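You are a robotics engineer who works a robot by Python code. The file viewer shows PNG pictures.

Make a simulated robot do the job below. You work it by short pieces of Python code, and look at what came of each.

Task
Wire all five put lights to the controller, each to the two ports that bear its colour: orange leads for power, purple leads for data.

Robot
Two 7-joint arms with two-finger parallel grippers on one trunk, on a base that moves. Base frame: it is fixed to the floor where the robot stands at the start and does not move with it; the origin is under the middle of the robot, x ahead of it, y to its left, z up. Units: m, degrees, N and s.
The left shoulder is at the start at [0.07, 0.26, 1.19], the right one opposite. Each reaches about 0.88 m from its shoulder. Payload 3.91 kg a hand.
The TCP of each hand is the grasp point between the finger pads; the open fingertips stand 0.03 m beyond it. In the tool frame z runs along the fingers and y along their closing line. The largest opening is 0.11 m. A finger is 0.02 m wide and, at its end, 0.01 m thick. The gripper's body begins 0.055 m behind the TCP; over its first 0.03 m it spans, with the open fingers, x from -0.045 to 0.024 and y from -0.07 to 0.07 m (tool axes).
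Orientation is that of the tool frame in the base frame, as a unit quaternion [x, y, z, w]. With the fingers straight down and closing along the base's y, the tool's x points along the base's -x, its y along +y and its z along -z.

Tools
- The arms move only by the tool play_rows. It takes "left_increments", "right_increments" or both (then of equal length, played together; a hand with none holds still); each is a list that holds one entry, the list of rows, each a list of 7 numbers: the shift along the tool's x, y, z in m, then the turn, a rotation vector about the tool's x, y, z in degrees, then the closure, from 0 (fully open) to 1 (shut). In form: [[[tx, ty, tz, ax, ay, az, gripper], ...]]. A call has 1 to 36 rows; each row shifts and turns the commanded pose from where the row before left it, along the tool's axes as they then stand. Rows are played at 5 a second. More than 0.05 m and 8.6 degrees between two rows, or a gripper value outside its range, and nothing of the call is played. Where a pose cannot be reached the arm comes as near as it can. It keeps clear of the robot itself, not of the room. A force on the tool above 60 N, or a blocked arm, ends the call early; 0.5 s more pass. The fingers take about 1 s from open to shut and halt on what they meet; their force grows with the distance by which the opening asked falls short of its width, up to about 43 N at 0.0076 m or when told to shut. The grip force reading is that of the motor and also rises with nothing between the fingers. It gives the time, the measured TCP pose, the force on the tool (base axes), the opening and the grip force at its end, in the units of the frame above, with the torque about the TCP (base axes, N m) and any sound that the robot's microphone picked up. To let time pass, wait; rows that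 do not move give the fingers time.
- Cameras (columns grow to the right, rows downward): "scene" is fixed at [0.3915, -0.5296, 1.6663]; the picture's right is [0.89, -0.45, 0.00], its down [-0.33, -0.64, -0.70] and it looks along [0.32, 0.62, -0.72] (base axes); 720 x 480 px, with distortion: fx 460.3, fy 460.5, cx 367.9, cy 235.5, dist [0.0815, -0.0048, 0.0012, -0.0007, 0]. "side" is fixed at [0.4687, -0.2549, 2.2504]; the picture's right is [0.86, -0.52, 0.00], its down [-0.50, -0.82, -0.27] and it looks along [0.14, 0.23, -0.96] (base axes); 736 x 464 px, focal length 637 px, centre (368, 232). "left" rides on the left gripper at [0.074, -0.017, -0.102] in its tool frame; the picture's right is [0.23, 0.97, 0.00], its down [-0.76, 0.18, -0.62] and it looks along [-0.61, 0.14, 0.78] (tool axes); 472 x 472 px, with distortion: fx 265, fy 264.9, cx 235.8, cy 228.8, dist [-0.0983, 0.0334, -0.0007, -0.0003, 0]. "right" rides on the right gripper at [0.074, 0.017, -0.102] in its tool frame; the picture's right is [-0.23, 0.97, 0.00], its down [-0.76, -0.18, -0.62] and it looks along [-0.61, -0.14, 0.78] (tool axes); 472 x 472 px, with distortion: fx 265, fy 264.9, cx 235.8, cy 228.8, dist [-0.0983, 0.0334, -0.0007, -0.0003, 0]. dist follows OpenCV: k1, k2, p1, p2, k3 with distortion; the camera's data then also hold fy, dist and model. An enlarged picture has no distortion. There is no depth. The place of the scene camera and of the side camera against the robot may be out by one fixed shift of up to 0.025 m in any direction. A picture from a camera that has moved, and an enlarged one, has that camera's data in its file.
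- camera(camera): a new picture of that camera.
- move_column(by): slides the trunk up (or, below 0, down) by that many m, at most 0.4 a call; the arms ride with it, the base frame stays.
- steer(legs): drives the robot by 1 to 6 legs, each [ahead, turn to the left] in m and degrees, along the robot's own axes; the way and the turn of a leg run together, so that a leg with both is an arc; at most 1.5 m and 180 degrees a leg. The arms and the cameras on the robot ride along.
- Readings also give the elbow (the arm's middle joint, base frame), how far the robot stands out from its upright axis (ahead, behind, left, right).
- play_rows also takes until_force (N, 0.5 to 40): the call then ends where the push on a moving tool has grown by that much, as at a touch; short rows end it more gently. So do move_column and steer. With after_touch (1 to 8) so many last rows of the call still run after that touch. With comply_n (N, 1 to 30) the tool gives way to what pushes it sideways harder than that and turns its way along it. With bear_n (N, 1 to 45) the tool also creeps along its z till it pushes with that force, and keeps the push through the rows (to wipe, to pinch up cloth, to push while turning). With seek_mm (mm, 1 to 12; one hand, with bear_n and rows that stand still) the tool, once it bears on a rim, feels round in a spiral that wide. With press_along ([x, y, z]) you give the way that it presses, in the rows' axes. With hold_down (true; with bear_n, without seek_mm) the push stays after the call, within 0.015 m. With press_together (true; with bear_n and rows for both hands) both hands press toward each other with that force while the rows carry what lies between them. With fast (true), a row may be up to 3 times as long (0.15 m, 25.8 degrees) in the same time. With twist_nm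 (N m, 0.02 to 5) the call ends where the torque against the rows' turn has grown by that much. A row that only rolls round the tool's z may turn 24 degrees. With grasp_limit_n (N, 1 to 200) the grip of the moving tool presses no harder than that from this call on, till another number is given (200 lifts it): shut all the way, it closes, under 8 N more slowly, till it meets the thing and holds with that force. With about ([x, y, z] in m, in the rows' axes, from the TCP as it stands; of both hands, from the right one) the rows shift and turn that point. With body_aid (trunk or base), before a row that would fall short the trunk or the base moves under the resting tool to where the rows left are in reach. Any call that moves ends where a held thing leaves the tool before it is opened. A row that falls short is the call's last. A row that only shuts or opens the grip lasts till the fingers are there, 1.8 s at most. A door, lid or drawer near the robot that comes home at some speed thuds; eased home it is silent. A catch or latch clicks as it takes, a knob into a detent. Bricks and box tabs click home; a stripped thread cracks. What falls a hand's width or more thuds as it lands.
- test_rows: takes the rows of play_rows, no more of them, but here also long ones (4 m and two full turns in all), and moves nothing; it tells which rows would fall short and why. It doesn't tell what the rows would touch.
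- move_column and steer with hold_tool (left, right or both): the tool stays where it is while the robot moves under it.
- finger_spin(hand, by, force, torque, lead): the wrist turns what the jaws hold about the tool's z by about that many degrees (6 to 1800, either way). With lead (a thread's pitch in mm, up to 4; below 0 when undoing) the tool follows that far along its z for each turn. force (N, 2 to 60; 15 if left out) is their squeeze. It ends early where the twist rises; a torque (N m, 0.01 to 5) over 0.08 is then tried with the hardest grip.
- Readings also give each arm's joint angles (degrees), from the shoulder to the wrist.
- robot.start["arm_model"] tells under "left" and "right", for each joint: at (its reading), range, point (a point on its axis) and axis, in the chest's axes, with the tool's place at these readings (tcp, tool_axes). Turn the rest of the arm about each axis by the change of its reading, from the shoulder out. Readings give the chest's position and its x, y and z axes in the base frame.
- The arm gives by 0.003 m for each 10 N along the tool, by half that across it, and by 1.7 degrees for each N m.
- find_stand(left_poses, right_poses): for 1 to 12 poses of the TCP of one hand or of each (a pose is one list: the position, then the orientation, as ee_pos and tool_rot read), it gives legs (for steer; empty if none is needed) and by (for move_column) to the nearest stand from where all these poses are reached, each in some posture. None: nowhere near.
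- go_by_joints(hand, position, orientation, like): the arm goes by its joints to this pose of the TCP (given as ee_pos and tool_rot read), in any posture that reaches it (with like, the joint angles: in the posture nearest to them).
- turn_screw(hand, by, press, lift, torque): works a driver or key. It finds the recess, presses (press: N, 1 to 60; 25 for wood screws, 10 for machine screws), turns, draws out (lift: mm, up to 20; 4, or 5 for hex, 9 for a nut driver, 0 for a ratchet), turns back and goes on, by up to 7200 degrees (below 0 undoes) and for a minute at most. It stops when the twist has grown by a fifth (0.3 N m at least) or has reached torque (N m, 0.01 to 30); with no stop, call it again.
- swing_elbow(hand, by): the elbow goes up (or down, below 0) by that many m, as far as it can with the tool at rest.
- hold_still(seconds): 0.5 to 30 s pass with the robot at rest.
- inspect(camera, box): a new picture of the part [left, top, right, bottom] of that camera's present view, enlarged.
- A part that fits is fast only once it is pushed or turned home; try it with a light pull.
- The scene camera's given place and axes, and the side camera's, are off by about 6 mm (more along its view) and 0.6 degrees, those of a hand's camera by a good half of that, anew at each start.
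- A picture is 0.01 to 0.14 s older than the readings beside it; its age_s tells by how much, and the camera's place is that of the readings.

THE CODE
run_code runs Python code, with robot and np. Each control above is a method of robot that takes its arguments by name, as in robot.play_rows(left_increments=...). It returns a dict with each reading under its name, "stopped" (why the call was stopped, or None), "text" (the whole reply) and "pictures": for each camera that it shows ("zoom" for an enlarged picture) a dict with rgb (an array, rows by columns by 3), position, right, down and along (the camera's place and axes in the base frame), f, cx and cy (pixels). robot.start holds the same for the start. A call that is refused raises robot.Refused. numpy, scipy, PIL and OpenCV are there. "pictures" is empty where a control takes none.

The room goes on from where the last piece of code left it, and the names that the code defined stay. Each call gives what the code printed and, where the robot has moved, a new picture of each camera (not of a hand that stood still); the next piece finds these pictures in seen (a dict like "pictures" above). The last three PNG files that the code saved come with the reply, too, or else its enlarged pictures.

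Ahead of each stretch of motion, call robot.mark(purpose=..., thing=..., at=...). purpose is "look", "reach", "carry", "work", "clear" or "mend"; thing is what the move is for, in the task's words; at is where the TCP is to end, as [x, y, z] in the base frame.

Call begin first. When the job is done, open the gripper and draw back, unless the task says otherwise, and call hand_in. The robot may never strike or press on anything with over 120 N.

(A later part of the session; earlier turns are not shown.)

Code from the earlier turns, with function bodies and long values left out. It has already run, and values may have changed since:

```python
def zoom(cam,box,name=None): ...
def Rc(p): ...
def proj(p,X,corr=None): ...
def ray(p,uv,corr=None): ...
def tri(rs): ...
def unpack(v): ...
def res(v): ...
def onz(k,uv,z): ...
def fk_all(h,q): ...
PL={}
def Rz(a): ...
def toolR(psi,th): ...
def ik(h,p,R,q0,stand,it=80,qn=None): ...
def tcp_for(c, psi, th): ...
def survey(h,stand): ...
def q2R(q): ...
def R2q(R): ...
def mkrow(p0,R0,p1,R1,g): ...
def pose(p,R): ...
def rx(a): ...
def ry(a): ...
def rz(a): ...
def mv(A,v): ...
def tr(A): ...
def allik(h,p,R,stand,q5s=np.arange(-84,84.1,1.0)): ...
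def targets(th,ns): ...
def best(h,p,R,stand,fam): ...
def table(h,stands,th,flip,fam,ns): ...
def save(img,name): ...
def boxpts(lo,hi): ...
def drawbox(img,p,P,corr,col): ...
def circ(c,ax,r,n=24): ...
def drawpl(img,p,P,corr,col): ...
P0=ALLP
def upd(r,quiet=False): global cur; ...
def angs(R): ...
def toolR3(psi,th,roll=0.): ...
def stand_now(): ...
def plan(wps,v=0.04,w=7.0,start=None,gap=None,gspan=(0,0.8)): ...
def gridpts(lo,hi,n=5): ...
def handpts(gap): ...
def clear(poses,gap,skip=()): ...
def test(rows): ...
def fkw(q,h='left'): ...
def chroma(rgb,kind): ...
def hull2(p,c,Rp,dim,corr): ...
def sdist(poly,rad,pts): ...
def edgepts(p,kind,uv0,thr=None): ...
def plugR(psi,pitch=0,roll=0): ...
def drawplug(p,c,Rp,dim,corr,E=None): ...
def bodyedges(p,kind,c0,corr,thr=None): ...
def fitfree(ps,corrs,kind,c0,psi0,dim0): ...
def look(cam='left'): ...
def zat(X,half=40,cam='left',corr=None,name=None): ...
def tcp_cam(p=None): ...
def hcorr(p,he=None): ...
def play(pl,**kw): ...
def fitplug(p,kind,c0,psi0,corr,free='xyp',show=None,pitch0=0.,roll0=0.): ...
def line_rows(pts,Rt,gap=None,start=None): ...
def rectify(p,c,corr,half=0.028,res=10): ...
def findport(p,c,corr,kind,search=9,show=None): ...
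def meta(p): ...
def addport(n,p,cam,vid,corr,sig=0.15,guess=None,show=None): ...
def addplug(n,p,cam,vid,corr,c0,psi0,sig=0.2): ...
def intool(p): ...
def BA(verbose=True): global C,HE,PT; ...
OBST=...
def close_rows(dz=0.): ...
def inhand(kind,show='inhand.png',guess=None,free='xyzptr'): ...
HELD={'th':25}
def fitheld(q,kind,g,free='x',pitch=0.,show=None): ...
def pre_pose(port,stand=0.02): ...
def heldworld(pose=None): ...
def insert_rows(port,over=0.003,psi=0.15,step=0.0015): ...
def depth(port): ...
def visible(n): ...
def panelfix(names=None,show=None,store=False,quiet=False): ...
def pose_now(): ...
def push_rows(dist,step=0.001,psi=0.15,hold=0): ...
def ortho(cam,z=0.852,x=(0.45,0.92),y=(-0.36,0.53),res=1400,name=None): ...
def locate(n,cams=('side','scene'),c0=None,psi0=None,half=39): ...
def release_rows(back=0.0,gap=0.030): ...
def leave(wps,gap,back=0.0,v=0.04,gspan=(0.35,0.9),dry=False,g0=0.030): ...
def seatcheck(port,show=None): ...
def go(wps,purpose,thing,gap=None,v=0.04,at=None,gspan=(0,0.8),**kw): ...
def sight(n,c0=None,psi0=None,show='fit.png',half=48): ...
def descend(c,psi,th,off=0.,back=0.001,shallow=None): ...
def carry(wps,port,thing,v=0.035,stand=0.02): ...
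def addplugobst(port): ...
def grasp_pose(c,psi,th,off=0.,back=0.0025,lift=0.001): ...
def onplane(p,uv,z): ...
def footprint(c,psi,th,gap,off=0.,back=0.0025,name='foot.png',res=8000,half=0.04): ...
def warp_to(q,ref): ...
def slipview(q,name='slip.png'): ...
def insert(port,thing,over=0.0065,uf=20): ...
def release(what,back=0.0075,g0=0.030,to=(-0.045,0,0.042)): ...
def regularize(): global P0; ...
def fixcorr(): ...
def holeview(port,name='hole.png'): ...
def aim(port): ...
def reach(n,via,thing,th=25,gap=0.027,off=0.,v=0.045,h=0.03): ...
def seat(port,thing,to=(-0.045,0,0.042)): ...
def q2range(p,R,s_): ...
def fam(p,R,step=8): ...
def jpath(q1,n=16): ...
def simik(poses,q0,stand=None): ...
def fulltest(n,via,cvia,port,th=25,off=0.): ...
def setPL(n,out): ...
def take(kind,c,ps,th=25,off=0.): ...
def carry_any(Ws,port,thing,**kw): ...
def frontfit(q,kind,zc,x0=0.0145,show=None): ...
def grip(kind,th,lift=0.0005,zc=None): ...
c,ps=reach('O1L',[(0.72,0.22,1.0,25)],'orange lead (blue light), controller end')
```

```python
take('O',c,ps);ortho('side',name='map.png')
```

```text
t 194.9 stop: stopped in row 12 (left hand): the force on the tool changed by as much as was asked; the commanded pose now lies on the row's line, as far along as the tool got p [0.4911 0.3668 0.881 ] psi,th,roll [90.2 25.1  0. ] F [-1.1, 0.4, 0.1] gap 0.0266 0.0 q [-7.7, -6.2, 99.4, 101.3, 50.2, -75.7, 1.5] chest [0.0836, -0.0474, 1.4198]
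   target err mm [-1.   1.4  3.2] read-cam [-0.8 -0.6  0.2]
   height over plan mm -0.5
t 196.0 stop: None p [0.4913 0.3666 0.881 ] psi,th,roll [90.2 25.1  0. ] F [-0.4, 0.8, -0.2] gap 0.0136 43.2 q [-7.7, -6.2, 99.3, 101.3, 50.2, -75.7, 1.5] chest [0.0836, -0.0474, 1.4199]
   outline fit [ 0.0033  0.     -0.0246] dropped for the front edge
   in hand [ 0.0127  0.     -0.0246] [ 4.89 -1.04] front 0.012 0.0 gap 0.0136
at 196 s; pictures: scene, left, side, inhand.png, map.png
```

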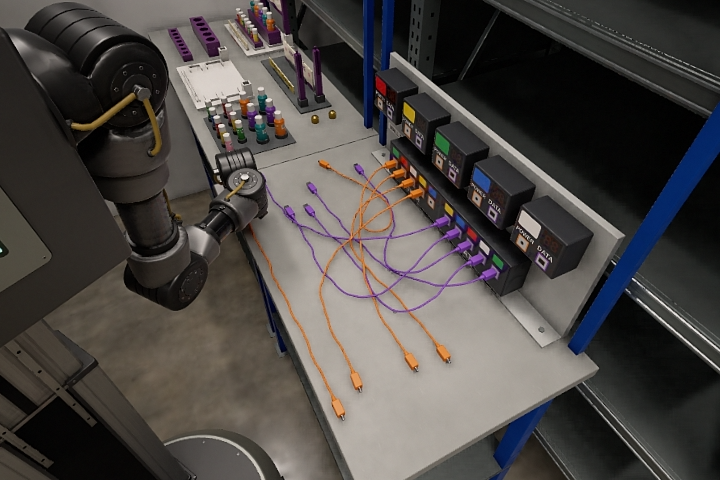

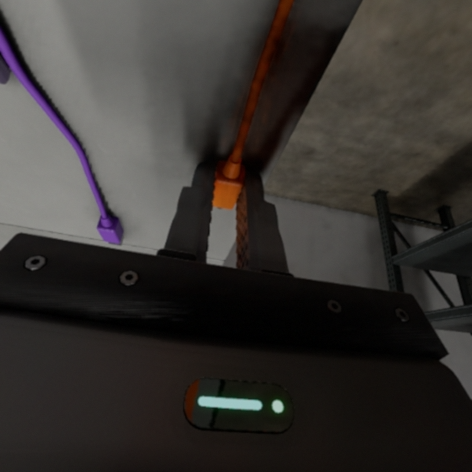

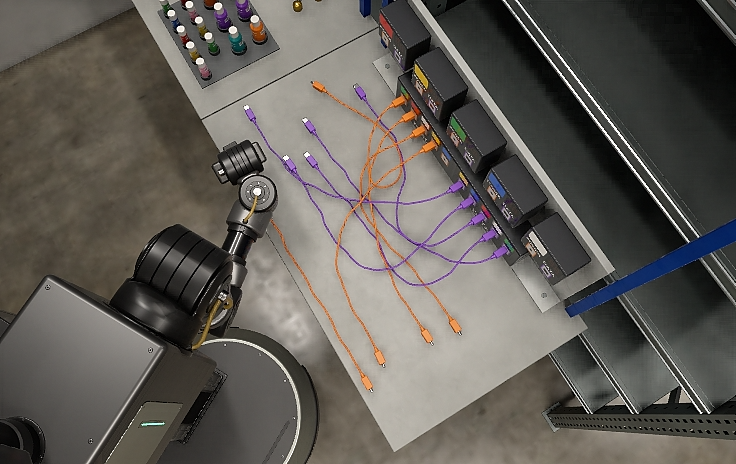

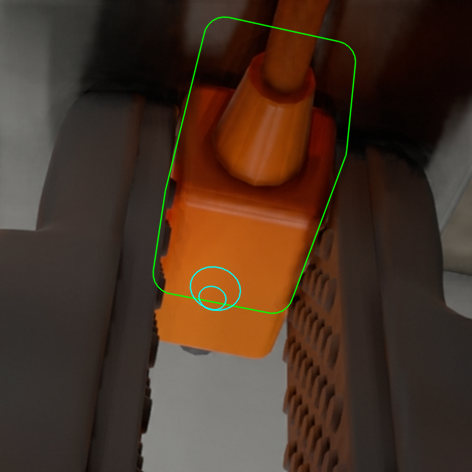

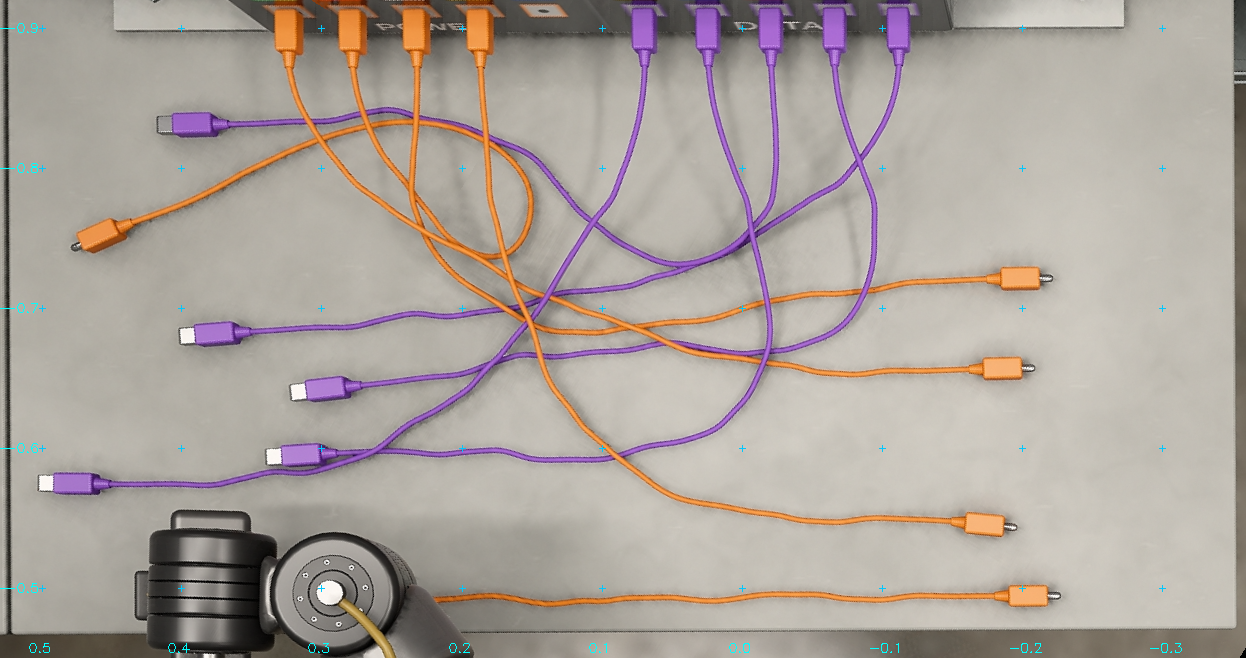

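```python
p,_=pose_now()
r=carry_any([[(p[0]+0.01,p[1],0.94,88),(0.61,0.35,0.975,55),(0.745,0.24,0.99,15)],[(p[0]+0.01,p[1],0.93,88),(0.62,0.33,0.97,45),(0.73,0.2,0.985,10)]],'CP_blue','orange lead (blue light), controller end')
```

```text
rows 18 [('fing-CP_yellow', 0.018), ('fing-ctrl', 0.0324), ('box-lights', 0.0398)]
t 200.1 stop: None p [0.8335 0.1197 0.9496] psi,th,roll [-0.  25.2  0.2] F [-0.2, 1.5, 0.0] gap 0.0136 42.7 q [13.8, 11.5, 77.2, 93.6, 27.2, -83.0, -46.7] chest [0.0836, -0.0473, 1.4199]
   target err mm [ 0.1 -1.5  0.4] read-cam [-0.6  0.1  0.1]
   fix ['CP_blue', 'CD_yellow', 'CD_blue', 'CP_white', 'CP_red', 'CP_green'] dTCP mm [-1.04  0.61 -0.19] rot [-0.    0.03  0.03] res [ 0.4  0.2  0.5  0.3 -0.4 -0.2 -0.  -0.3 -0.5 -0.1  0.4  0.2]
   tip - port mm [-20.25  -0.93   0.12] F [-0.2, 1.5, 0.0] T [-0.02, -0.02, 0.04]
at 200 s; pictures: scene, left, side, slip.png
```

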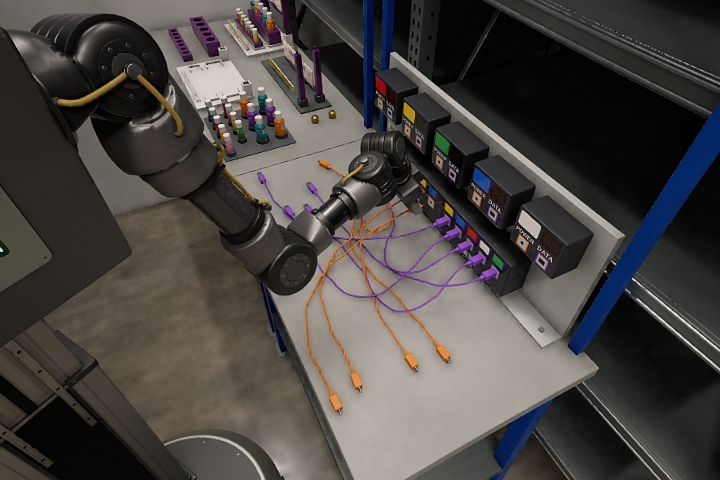

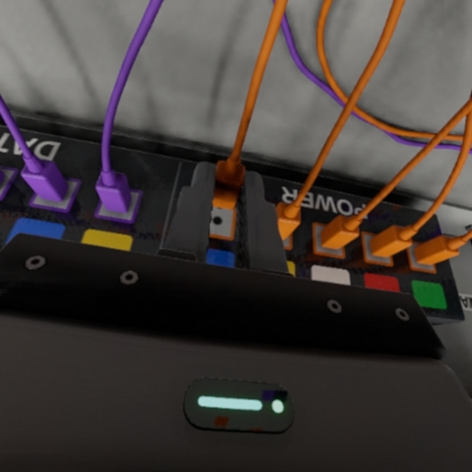

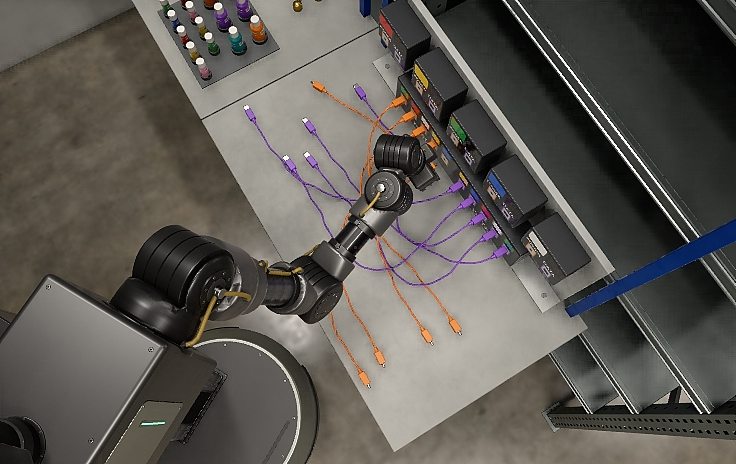

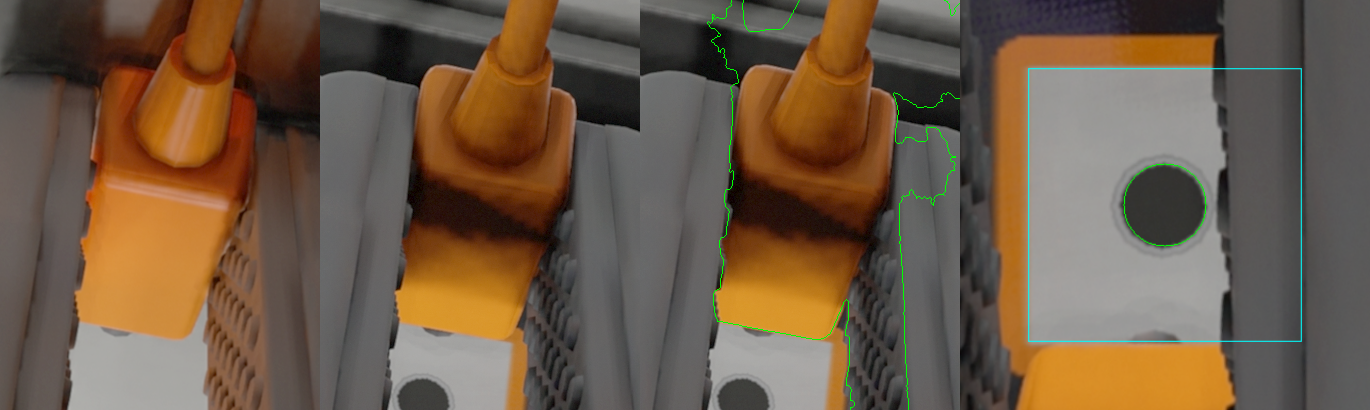

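```python
seat('CP_blue','orange lead (blue light), controller end')
ortho('side',name='map.png')
```

```text
t 203.2 stop: None p [0.8635 0.1205 0.9493] psi,th,roll [ 0.  24.5 -0.3] F [-11.5, 0.7, -0.9] gap 0.0136 43.2 q [16.2, 16.2, 76.7, 86.0, 28.5, -81.3, -47.8] chest [0.0807, -0.049, 1.4202]
   | heard: snap
   target err mm [-3.9 -0.9  0.3] read-cam [-0.3 -0.8 -0.2]
   tip - port mm [ 8.78  0.2  -0.04] F [-11.5, 0.7, -0.9] T [0.0, 0.21, 0.01]
t 205.6 stop: None p [0.8132 0.1207 0.9915] psi,th,roll [-0.  24.9  0.1] F [-1.0, 0.8, 0.2] gap 0.0269 0.1 q [7.5, 12.2, 70.7, 102.7, 32.7, -92.7, -43.6] chest [0.0838, -0.0486, 1.4191]
   target err mm [-2.2 -0.7  0. ] read-cam [-0.9  0.2 -0.2]
at 206 s; pictures: scene, left, side, slip.png, seat.png, map.png
```

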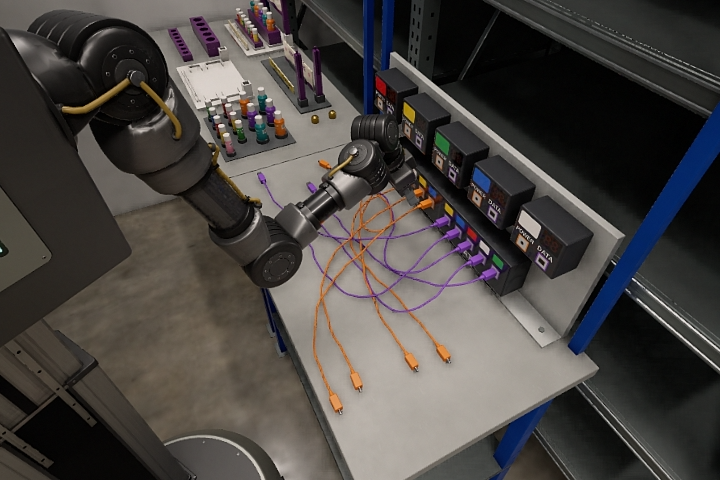

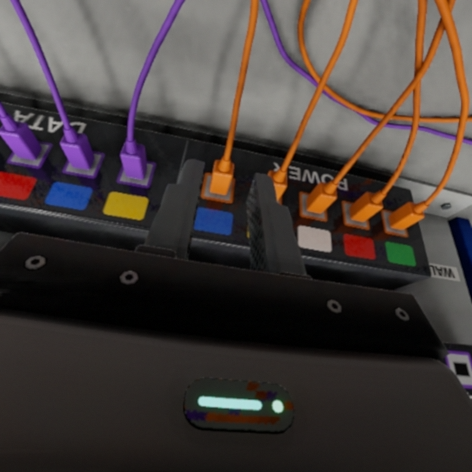

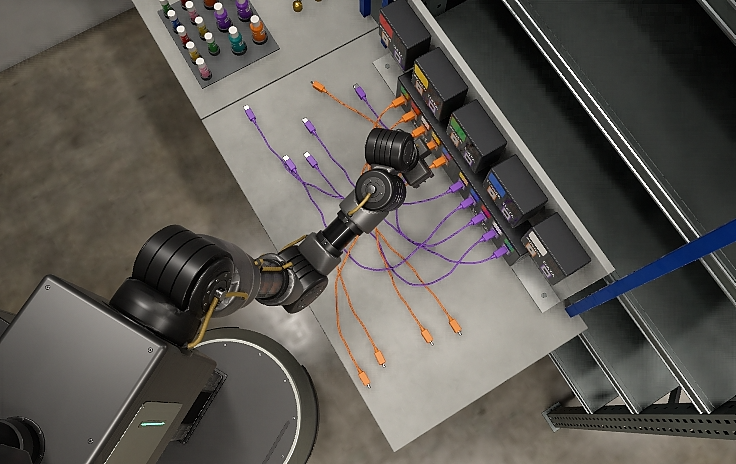

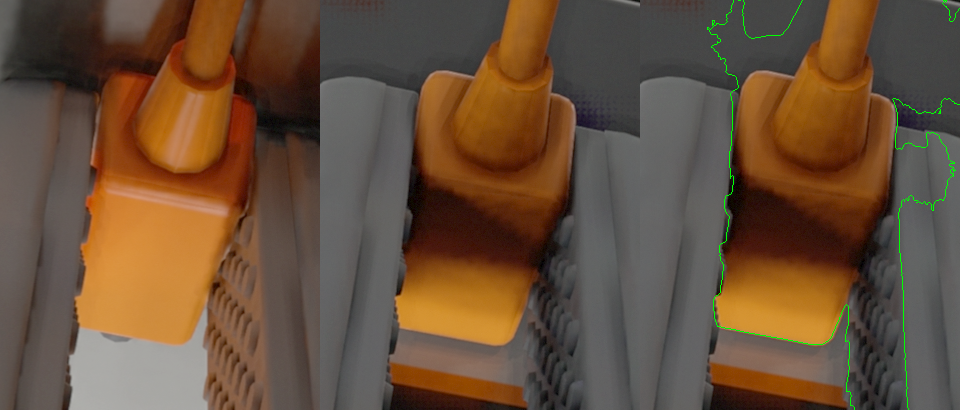

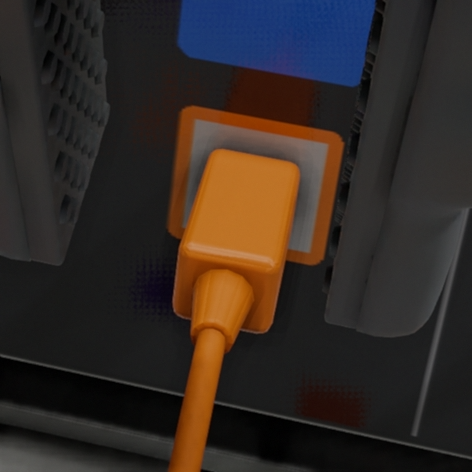

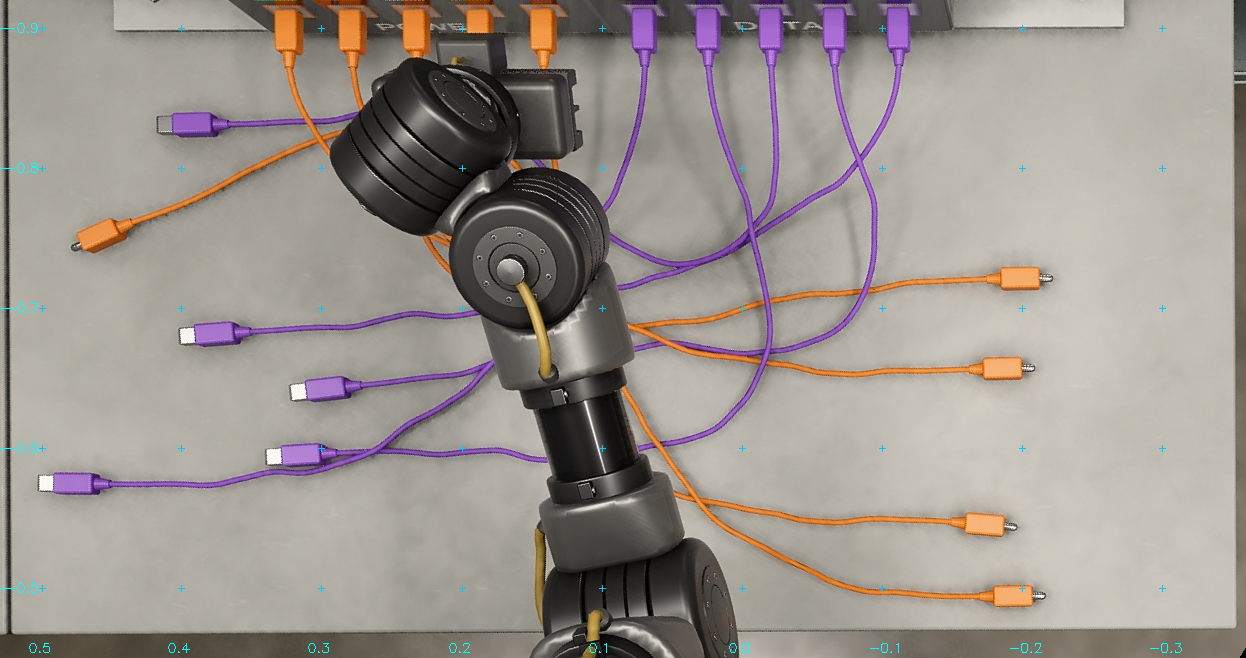

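```python
o=locate('P5L',c0=(0.83,0.388,0.857),psi0=88);setPL('P5L',o);print(PL['P5L'])
for n in ['LD_red','LP_red']: print(n,P0[n])
c,ps=PL['P5L']
for th in (15,20,25):
  for dps in (0,-10,-20,-30):
    for off,gap in ((0,0.03),(-0.01,0.05)):
        pg,Rg=grasp_pose(c,ps+dps,th,off=off,lift=0)
        print(th,dps,off,pg.round(3),[x for x in clear([(pg+[0,0,z],Rg) for z in (0,0.02,0.04,0.06)],gap,skip=('table',))[:3]])
```

```text
   P5L side [0.8299 0.3888 0.857 ] 92.6 0.17
   P5L scene [0.6809 0.3729 0.857 ] 95.0 0.11
(array([0.8299, 0.3888, 0.857 ]), 92.57830516708552)
LD_red [0.8881 0.3323 1.0496]
LP_red [0.888  0.3827 1.0496]
15 0 0 [0.83  0.379 0.882] [('wrist-lights', -0.0006), ('rail-lights', 0.0), ('rail-ctrl', 0.0052)]
15 0 -0.01 [0.82  0.378 0.882] [('rail-lights', 0.0054), ('rail-ctrl', 0.0073), ('wrist-lights', 0.0094)]
15 -10 0 [0.829 0.379 0.882] [('rail-lights', 0.0), ('rail-ctrl', 0.0058), ('wrist-lights', 0.0098)]
15 -10 -0.01 [0.819 0.38  0.882] [('rail-lights', 0.0098), ('rail-ctrl', 0.0158), ('wrist-lights', 0.0197)]
15 -20 0 [0.827 0.379 0.882] [('rail-lights', 0.0037), ('rail-ctrl', 0.0142), ('wrist-lights', 0.0199)]
15 -20 -0.01 [0.817 0.382 0.882] [('rail-lights', 0.0132), ('rail-ctrl', 0.0242), ('rail-CP_green', 0.0257)]
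15 -30 0 [0.825 0.38  0.882] [('rail-lights', 0.0092), ('rail-CP_green', 0.0166), ('rail-ctrl', 0.0205)]
15 -30 -0.01 [0.816 0.384 0.882] [('rail-lights', 0.018), ('rail-CP_green', 0.0212), ('rail-ctrl', 0.0305)]
20 0 0 [0.83  0.376 0.882] [('wrist-lights', -0.0014), ('rail-ctrl', 0.0), ('rail-lights', 0.0)]
20 0 -0.01 [0.82  0.376 0.882] [('rail-ctrl', 0.005), ('rail-lights', 0.005), ('wrist-lights', 0.0086)]
20 -10 0 [0.828 0.376 0.882] [('rail-lights', 0.0012), ('rail-ctrl', 0.0057), ('cam-CP_red', 0.0121)]
20 -10 -0.01 [0.818 0.377 0.882] [('rail-lights', 0.0111), ('rail-ctrl', 0.0157), ('cam-CP_red', 0.0182)]
20 -20 0 [0.826 0.377 0.882] [('rail-lights', 0.0068), ('rail-ctrl', 0.0142), ('rail-CP_green', 0.0149)]
20 -20 -0.01 [0.817 0.38  0.882] [('rail-lights', 0.0163), ('rail-CP_green', 0.0178), ('rail-ctrl', 0.0242)]
20 -30 0 [0.824 0.377 0.882] [('rail-CP_green', 0.0096), ('rail-lights', 0.0139), ('rail-ctrl', 0.0205)]
20 -30 -0.01 [0.815 0.382 0.882] [('rail-CP_green', 0.0141), ('rail-lights', 0.0224), ('rail-ctrl', 0.0305)]
25 0 0 [0.831 0.374 0.881] [('wrist-lights', -0.0022), ('rail-ctrl', 0.0), ('rail-lights', 0.0)]
25 0 -0.01 [0.821 0.373 0.881] [('cam-CP_red', 0.0019), ('rail-ctrl', 0.0045), ('rail-lights', 0.0049)]
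25 -10 0 [0.828 0.374 0.881] [('rail-lights', 0.0025), ('cam-CP_red', 0.0043), ('rail-ctrl', 0.0057)]
25 -10 -0.01 [0.818 0.375 0.881] [('rail-lights', 0.0124), ('cam-CP_red', 0.0142), ('rail-CP_green', 0.0151)]
25 -20 0 [0.825 0.374 0.881] [('rail-CP_green', 0.0074), ('rail-lights', 0.0098), ('rail-ctrl', 0.0143)]
25 -20 -0.01 [0.816 0.377 0.881] [('rail-CP_green', 0.0099), ('rail-lights', 0.0194), ('rail-ctrl', 0.0243)]
25 -30 0 [0.823 0.375 0.881] [('rail-CP_green', 0.0021), ('rail-lights', 0.0184), ('rail-ctrl', 0.0205)]
25 -30 -0.01 [0.814 0.38  0.881] [('rail-CP_green', 0.0091), ('rail-lights', 0.0269), ('rail-ctrl', 0.0305)]
at 206 s; pictures: 654_zoom.png, 656_zoom.png
```

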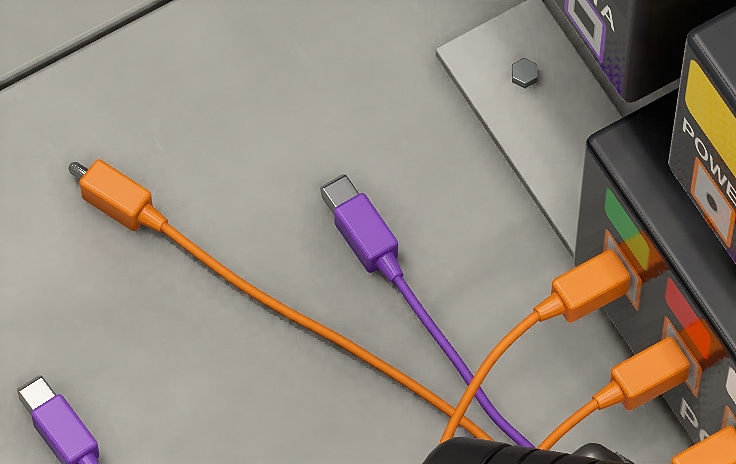

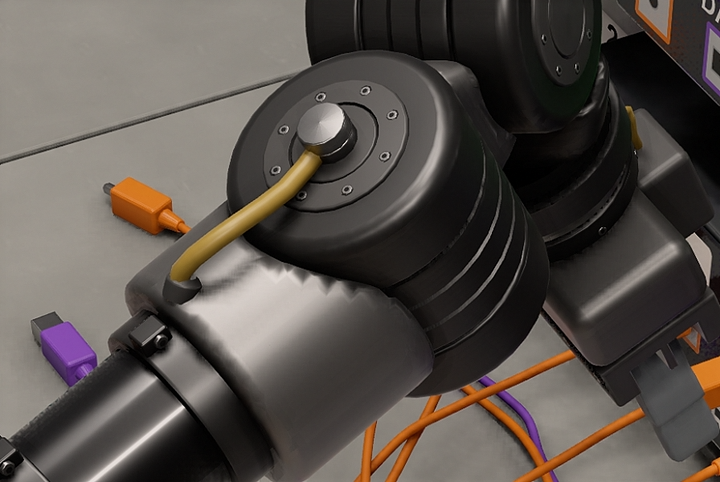

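```python
keep=PL['P5L'];PL['P5L']=(keep[0],keep[1]-20)
for th in (20,25):
    fulltest('P5L',[(0.785,0.2,1.005,15),(0.795,0.35,0.995,60)],[(0.795,0.365,1.02,35)],'LD_red',th=th,off=-0.01)
PL['P5L']=keep
pg,Rg=grasp_pose(keep[0],keep[1]-20,20,off=-0.01,lift=0)
pl=plan([(0.785,0.2,1.005,15,23),(0.795,0.35,0.995,60,20),(pg[0],pg[1],pg[2]+0.06,keep[1]-20,20),(pg[0],pg[1],pg[2]+0.03,keep[1]-20,20)],v=0.045,gap=0.056)
print(len(pl[0]),test(pl[0]),clear(pl[1],0.056))
```

```text
10 10 every row is in reach
   my ik: at grasp [  1.  37.  90.  45.  33. -63.  11.  43.   7.] end [   5.   40.   99.   77.   10. -100.  -47.   15.    6.] max step 23.0
10 10 every row is in reach
   my ik: at grasp [  2.  34.  87.  48.  36. -59.  10.  46.   7.] end [  8.  38. 102.  80.   9. -98. -50.  17.   5.] max step 23.0
13 every row is in reach [('rail-lights', 0.0187), ('rail-ctrl', 0.0242), ('fing-table', 0.0298), ('rail-CP_green', 0.0313)]
at 206 s; pictures: scene, side
```

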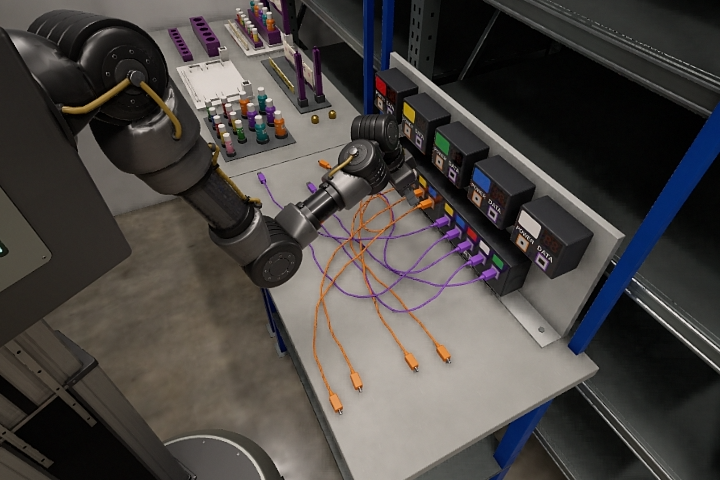

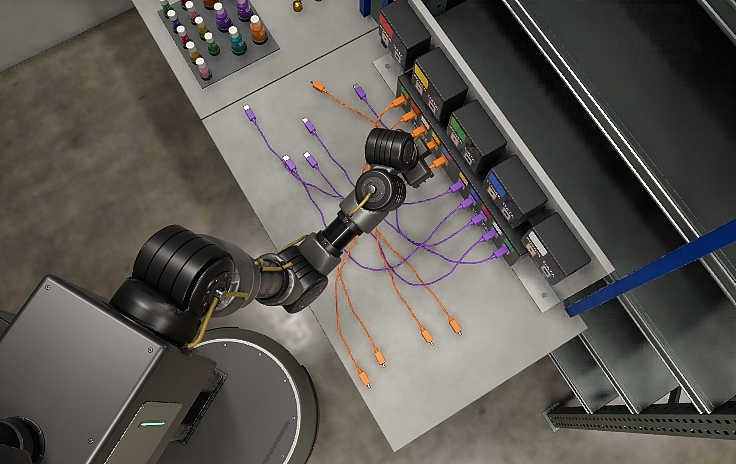

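```python
c,ps0=PL['P5L'];dps=-22;off=-0.004;gap=0.037;th=20
pg,Rg=grasp_pose(c,ps0+dps,th,off=off,lift=0)
W=[(0.785,0.2,1.005,15,23),(0.79,0.36,0.995,60,20),(pg[0]-0.012,pg[1],pg[2]+0.055,ps0+dps,20),(pg[0]-0.002,pg[1],pg[2]+0.028,ps0+dps,20)]
go(W,'reach','purple lead (red light), light end',gap=gap,at=pg,v=0.045)
s1,s2=sight('P5L',show=None);footprint(s1[0],(s1[1][0]+s2[1][0])/2+dps,th,gap,off,half=0.05,res=7000)
```

```text
clear [('rail-lights', 0.0209), ('rail-ctrl', 0.0216)]
t 208.8 stop: None p [0.8203 0.3776 0.9087] psi,th,roll [70.7 20.2  0.3] F [0.0, 0.1, -0.4] gap 0.0364 0.1 q [3.0, 37.4, 89.8, 49.2, 41.8, -65.2, -0.3] chest [0.0837, -0.0487, 1.4187]
   target err mm [ 0.5 -0.4 -0.9] read-cam [-0.4  0.5  1. ]
   sight P5L [0.8296 0.388  0.857 ] 92.2 0.06 | free z [0.8287 0.3849 0.8599] 91.0 0.07
at 209 s; pictures: scene, left, side, foot.png
```

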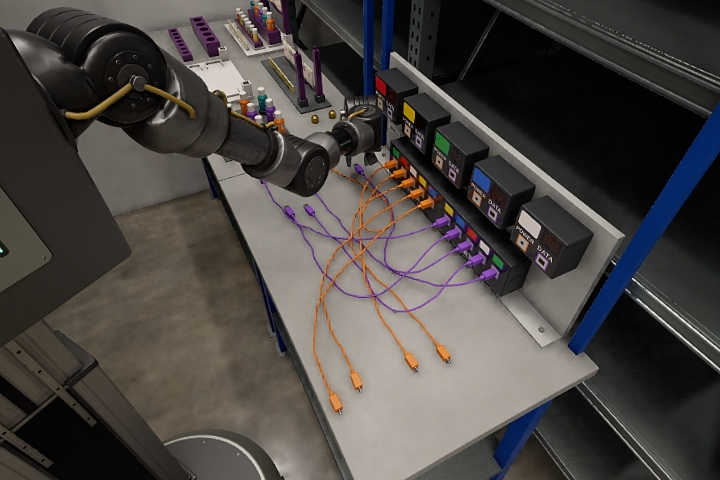

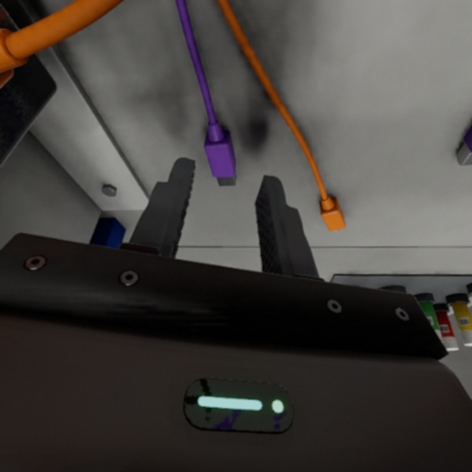

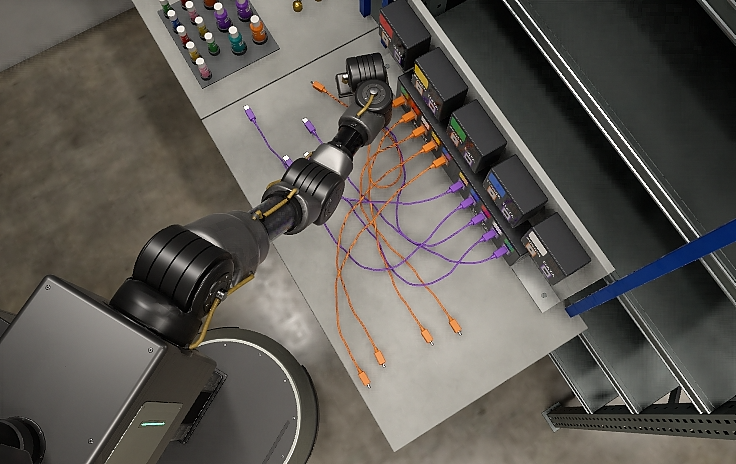

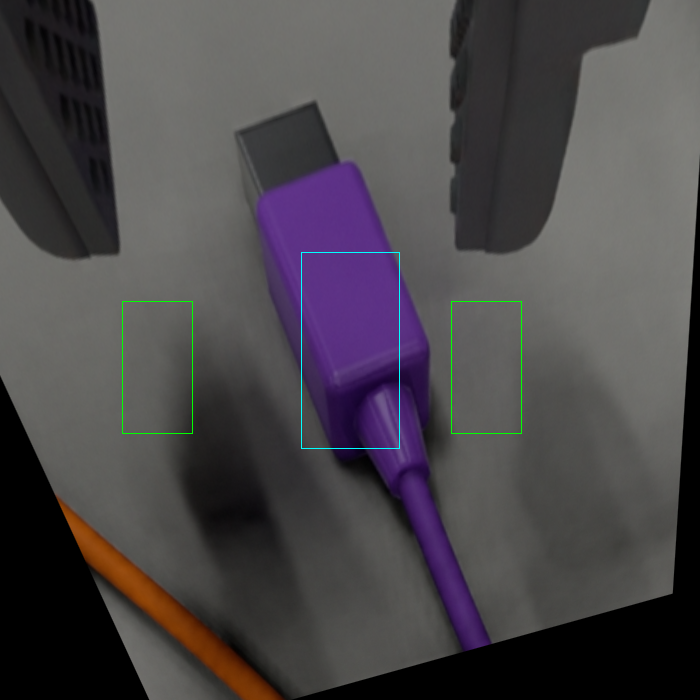

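```python
c=s1[0];ps=(s1[1][0]+s2[1][0])/2+dps+0.8
pg,Rg=grasp_pose(c,ps,20,off=off,lift=0,back=0.001);print(clear([(pg-[0,0,0.003],Rg)],gap,skip=('table',)))
take('P',c,ps,th=20,off=off);ortho('scene',name='map.png')
```

```text
[('rail-CP_green', 0.0148), ('rail-ctrl', 0.0198), ('wrist-lights', 0.0317), ('cam-CP_red', 0.0348)]
t 212.0 stop: stopped in row 12 (left hand): the force on the tool changed by as much as was asked; the commanded pose now lies on the row's line, as far along as the tool got p [0.8215 0.38   0.8816] psi,th,roll [70.6 20.  -0.2] F [0.2, 0.1, 0.2] gap 0.0364 0.1 q [3.5, 38.6, 93.6, 42.2, 36.2, -59.1, 2.7] chest [0.0836, -0.0487, 1.4186]
   target err mm [-0.5  1.2  3.6] read-cam [-0.3 -0.2  0. ]
   height over plan mm -0.1
t 213.3 stop: None p [0.8218 0.38   0.8816] psi,th,roll [70.6 19.9 -0.1] F [-0.4, 0.6, 0.7] gap 0.0136 42.9 q [3.5, 38.7, 93.5, 42.1, 36.3, -59.1, 2.8] chest [0.0837, -0.0485, 1.4187]
   in hand [ 0.0105  0.     -0.0248] [ 0.01 -0.95] front 0.01 0.0 gap 0.0136
at 213 s; pictures: scene, left, side, inhand.png, map.png
```

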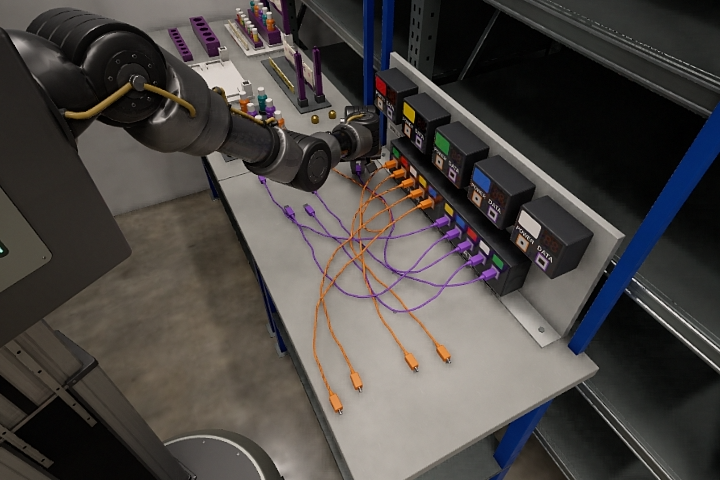

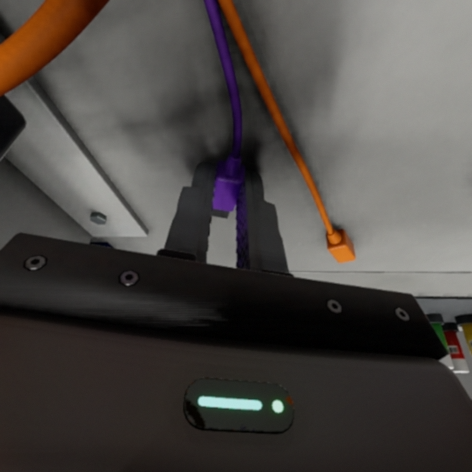

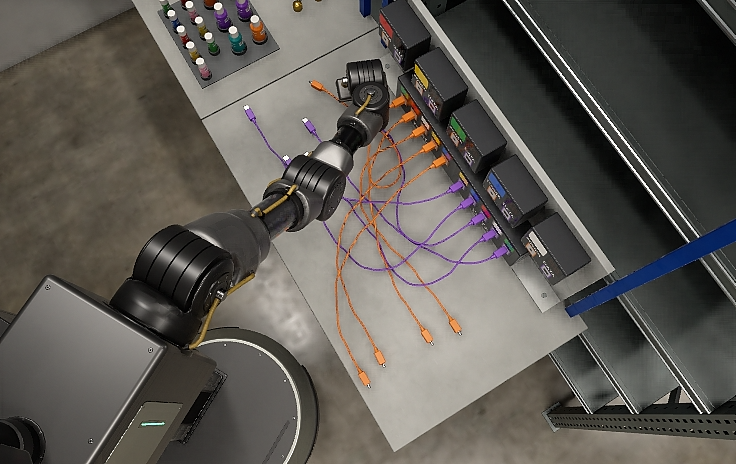

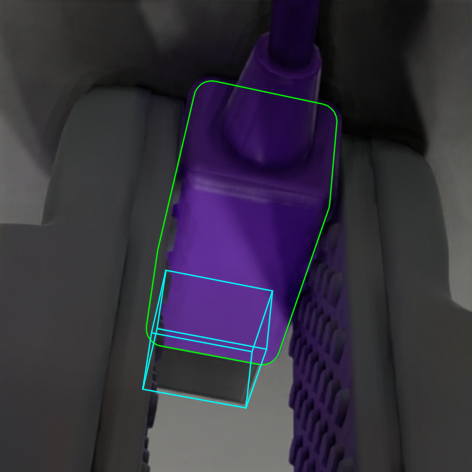

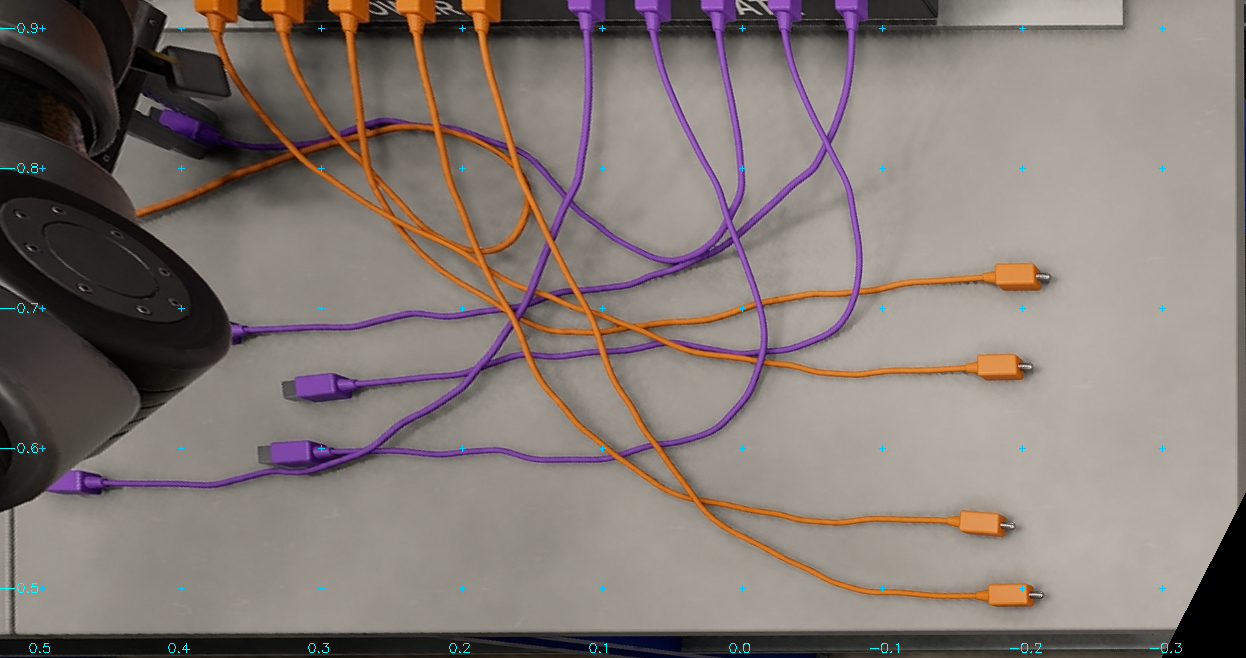

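```python
p,_=pose_now();pp=pre_pose('LD_red');print(pp)
pl=plan([(p[0]-0.008,p[1]-0.004,0.93,68,20),(0.795,0.355,0.985,40,20),(0.808,0.338,1.035,6,20)],v=0.035)
print(len(pl[0]),test(pl[0]),clear(pl[1][1:],0.014,skip=('table',)))
assert 'every row' in test(pl[0])
robot.mark(purpose='carry',thing='purple lead (red light), light end',at=[float(x) for x in pp]);r=play(pl)
ortho('scene',name='map.png')
```

```text
[0.8319 0.3323 1.0744]
12 every row is in reach [('rail-lights', 0.0261), ('rail-ctrl', 0.0299), ('rail-CP_green', 0.0415), ('box-lights', 0.0432)]
t 216.2 stop: None p [0.8069 0.3393 1.035 ] psi,th,roll [ 6.  20.2  0.1] F [0.3, -0.3, -0.2] gap 0.0136 42.7 q [2.9, 31.0, 101.5, 86.1, 15.0, -99.7, -49.2] chest [0.0839, -0.0485, 1.4187]
   target err mm [-1.1  1.3 -0. ] read-cam [-0.  -1.   0.5]
at 216 s; pictures: scene, left, side, map.png
```

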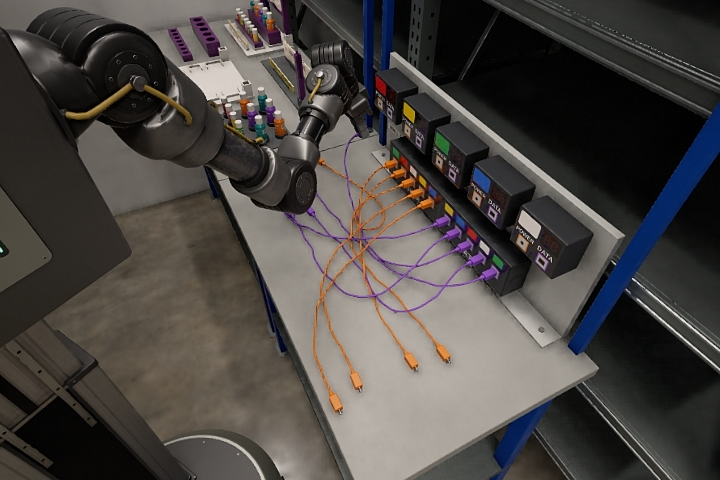

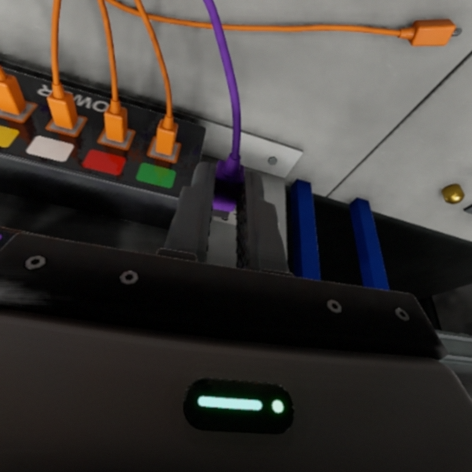

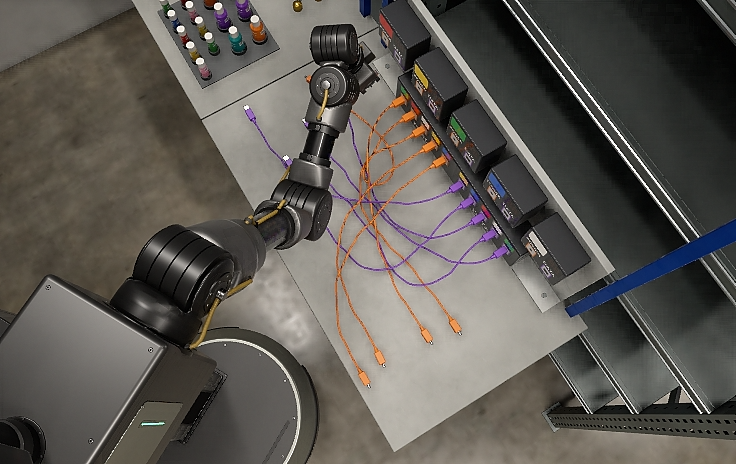

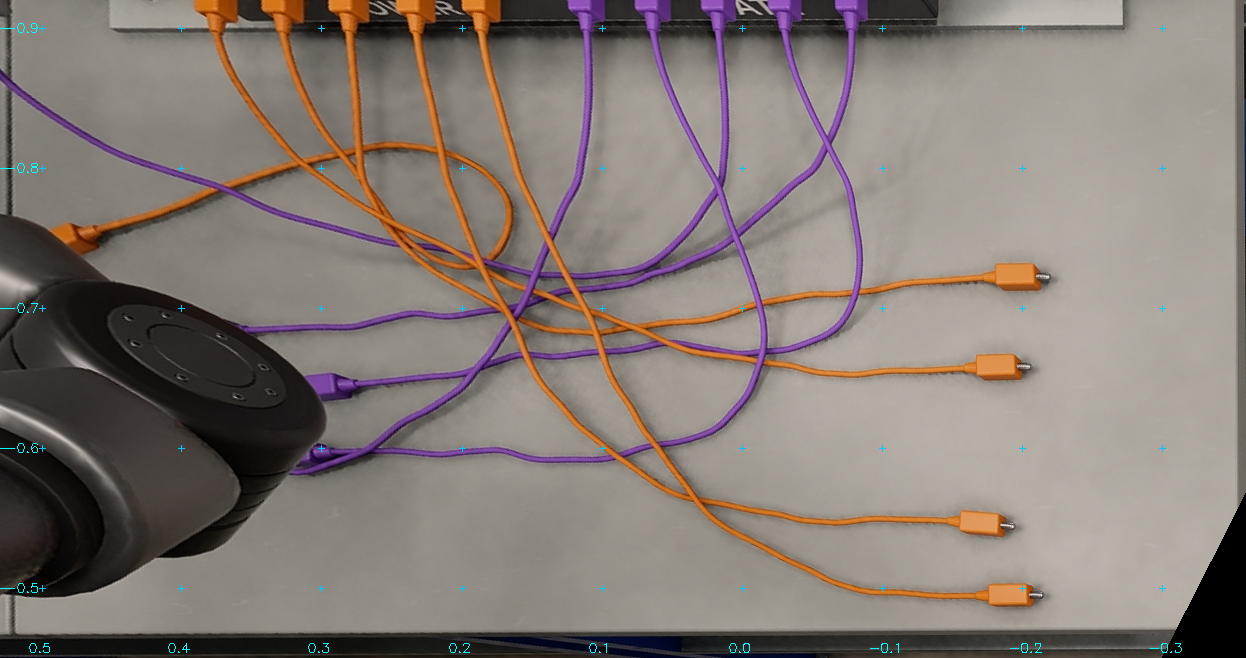

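```python
pl=plan([(pp[0]-0.014,pp[1],pp[2]-0.006,1,20),(*pp,0.15,20)],v=0.012)
print(len(pl[0]),test(pl[0]),clear(pl[1],0.014))
r=play(pl,until_force=6)
print([n for n in P0 if visible(n)])
q,g=inhand(HELD['kind'],guess=HELD['c']);slipview(q);panelfix(store=True,show='ports.png');depth(P0['LD_red']);holeview('LD_red','hole.png')
```

```text
6 every row is in reach [('fing-lights', 0.0359), ('box-lights', 0.0431), ('rail-lights', 0.0541), ('fing-ctrl', 0.0705)]
t 218.6 stop: None p [0.8319 0.3315 1.0741] psi,th,roll [ 0.2 19.9 -0.2] F [0.6, -0.2, -0.8] gap 0.0136 42.7 q [3.4, 36.0, 99.6, 84.6, 13.1, -104.6, -50.7] chest [0.084, -0.0484, 1.4187]
   target err mm [-0.  -0.8 -0.4] read-cam [-0.8 -0.6  0.2]
['LP_red', 'LD_red', 'LP_yellow', 'CP_green', 'CP_red', 'CP_white', 'CP_yellow']
   fix ['LP_red', 'LP_yellow', 'CP_green', 'CP_red', 'CP_white', 'CP_yellow'] dTCP mm [-0.32 -0.53 -0.42] rot [ 0.06 -0.09  0.  ] res [ 0.2  0.9  0.1 -0.6 -0.3  0.6 -0.4 -0.   0.6 -0.6 -0.1  0.3]
   tip - port mm [-19.51  -0.62  -1.04] F [0.6, -0.2, -0.8] T [-0.01, 0.0, 0.0]
at 219 s; pictures: scene, left, side, slip.png, ports.png, hole.png
```

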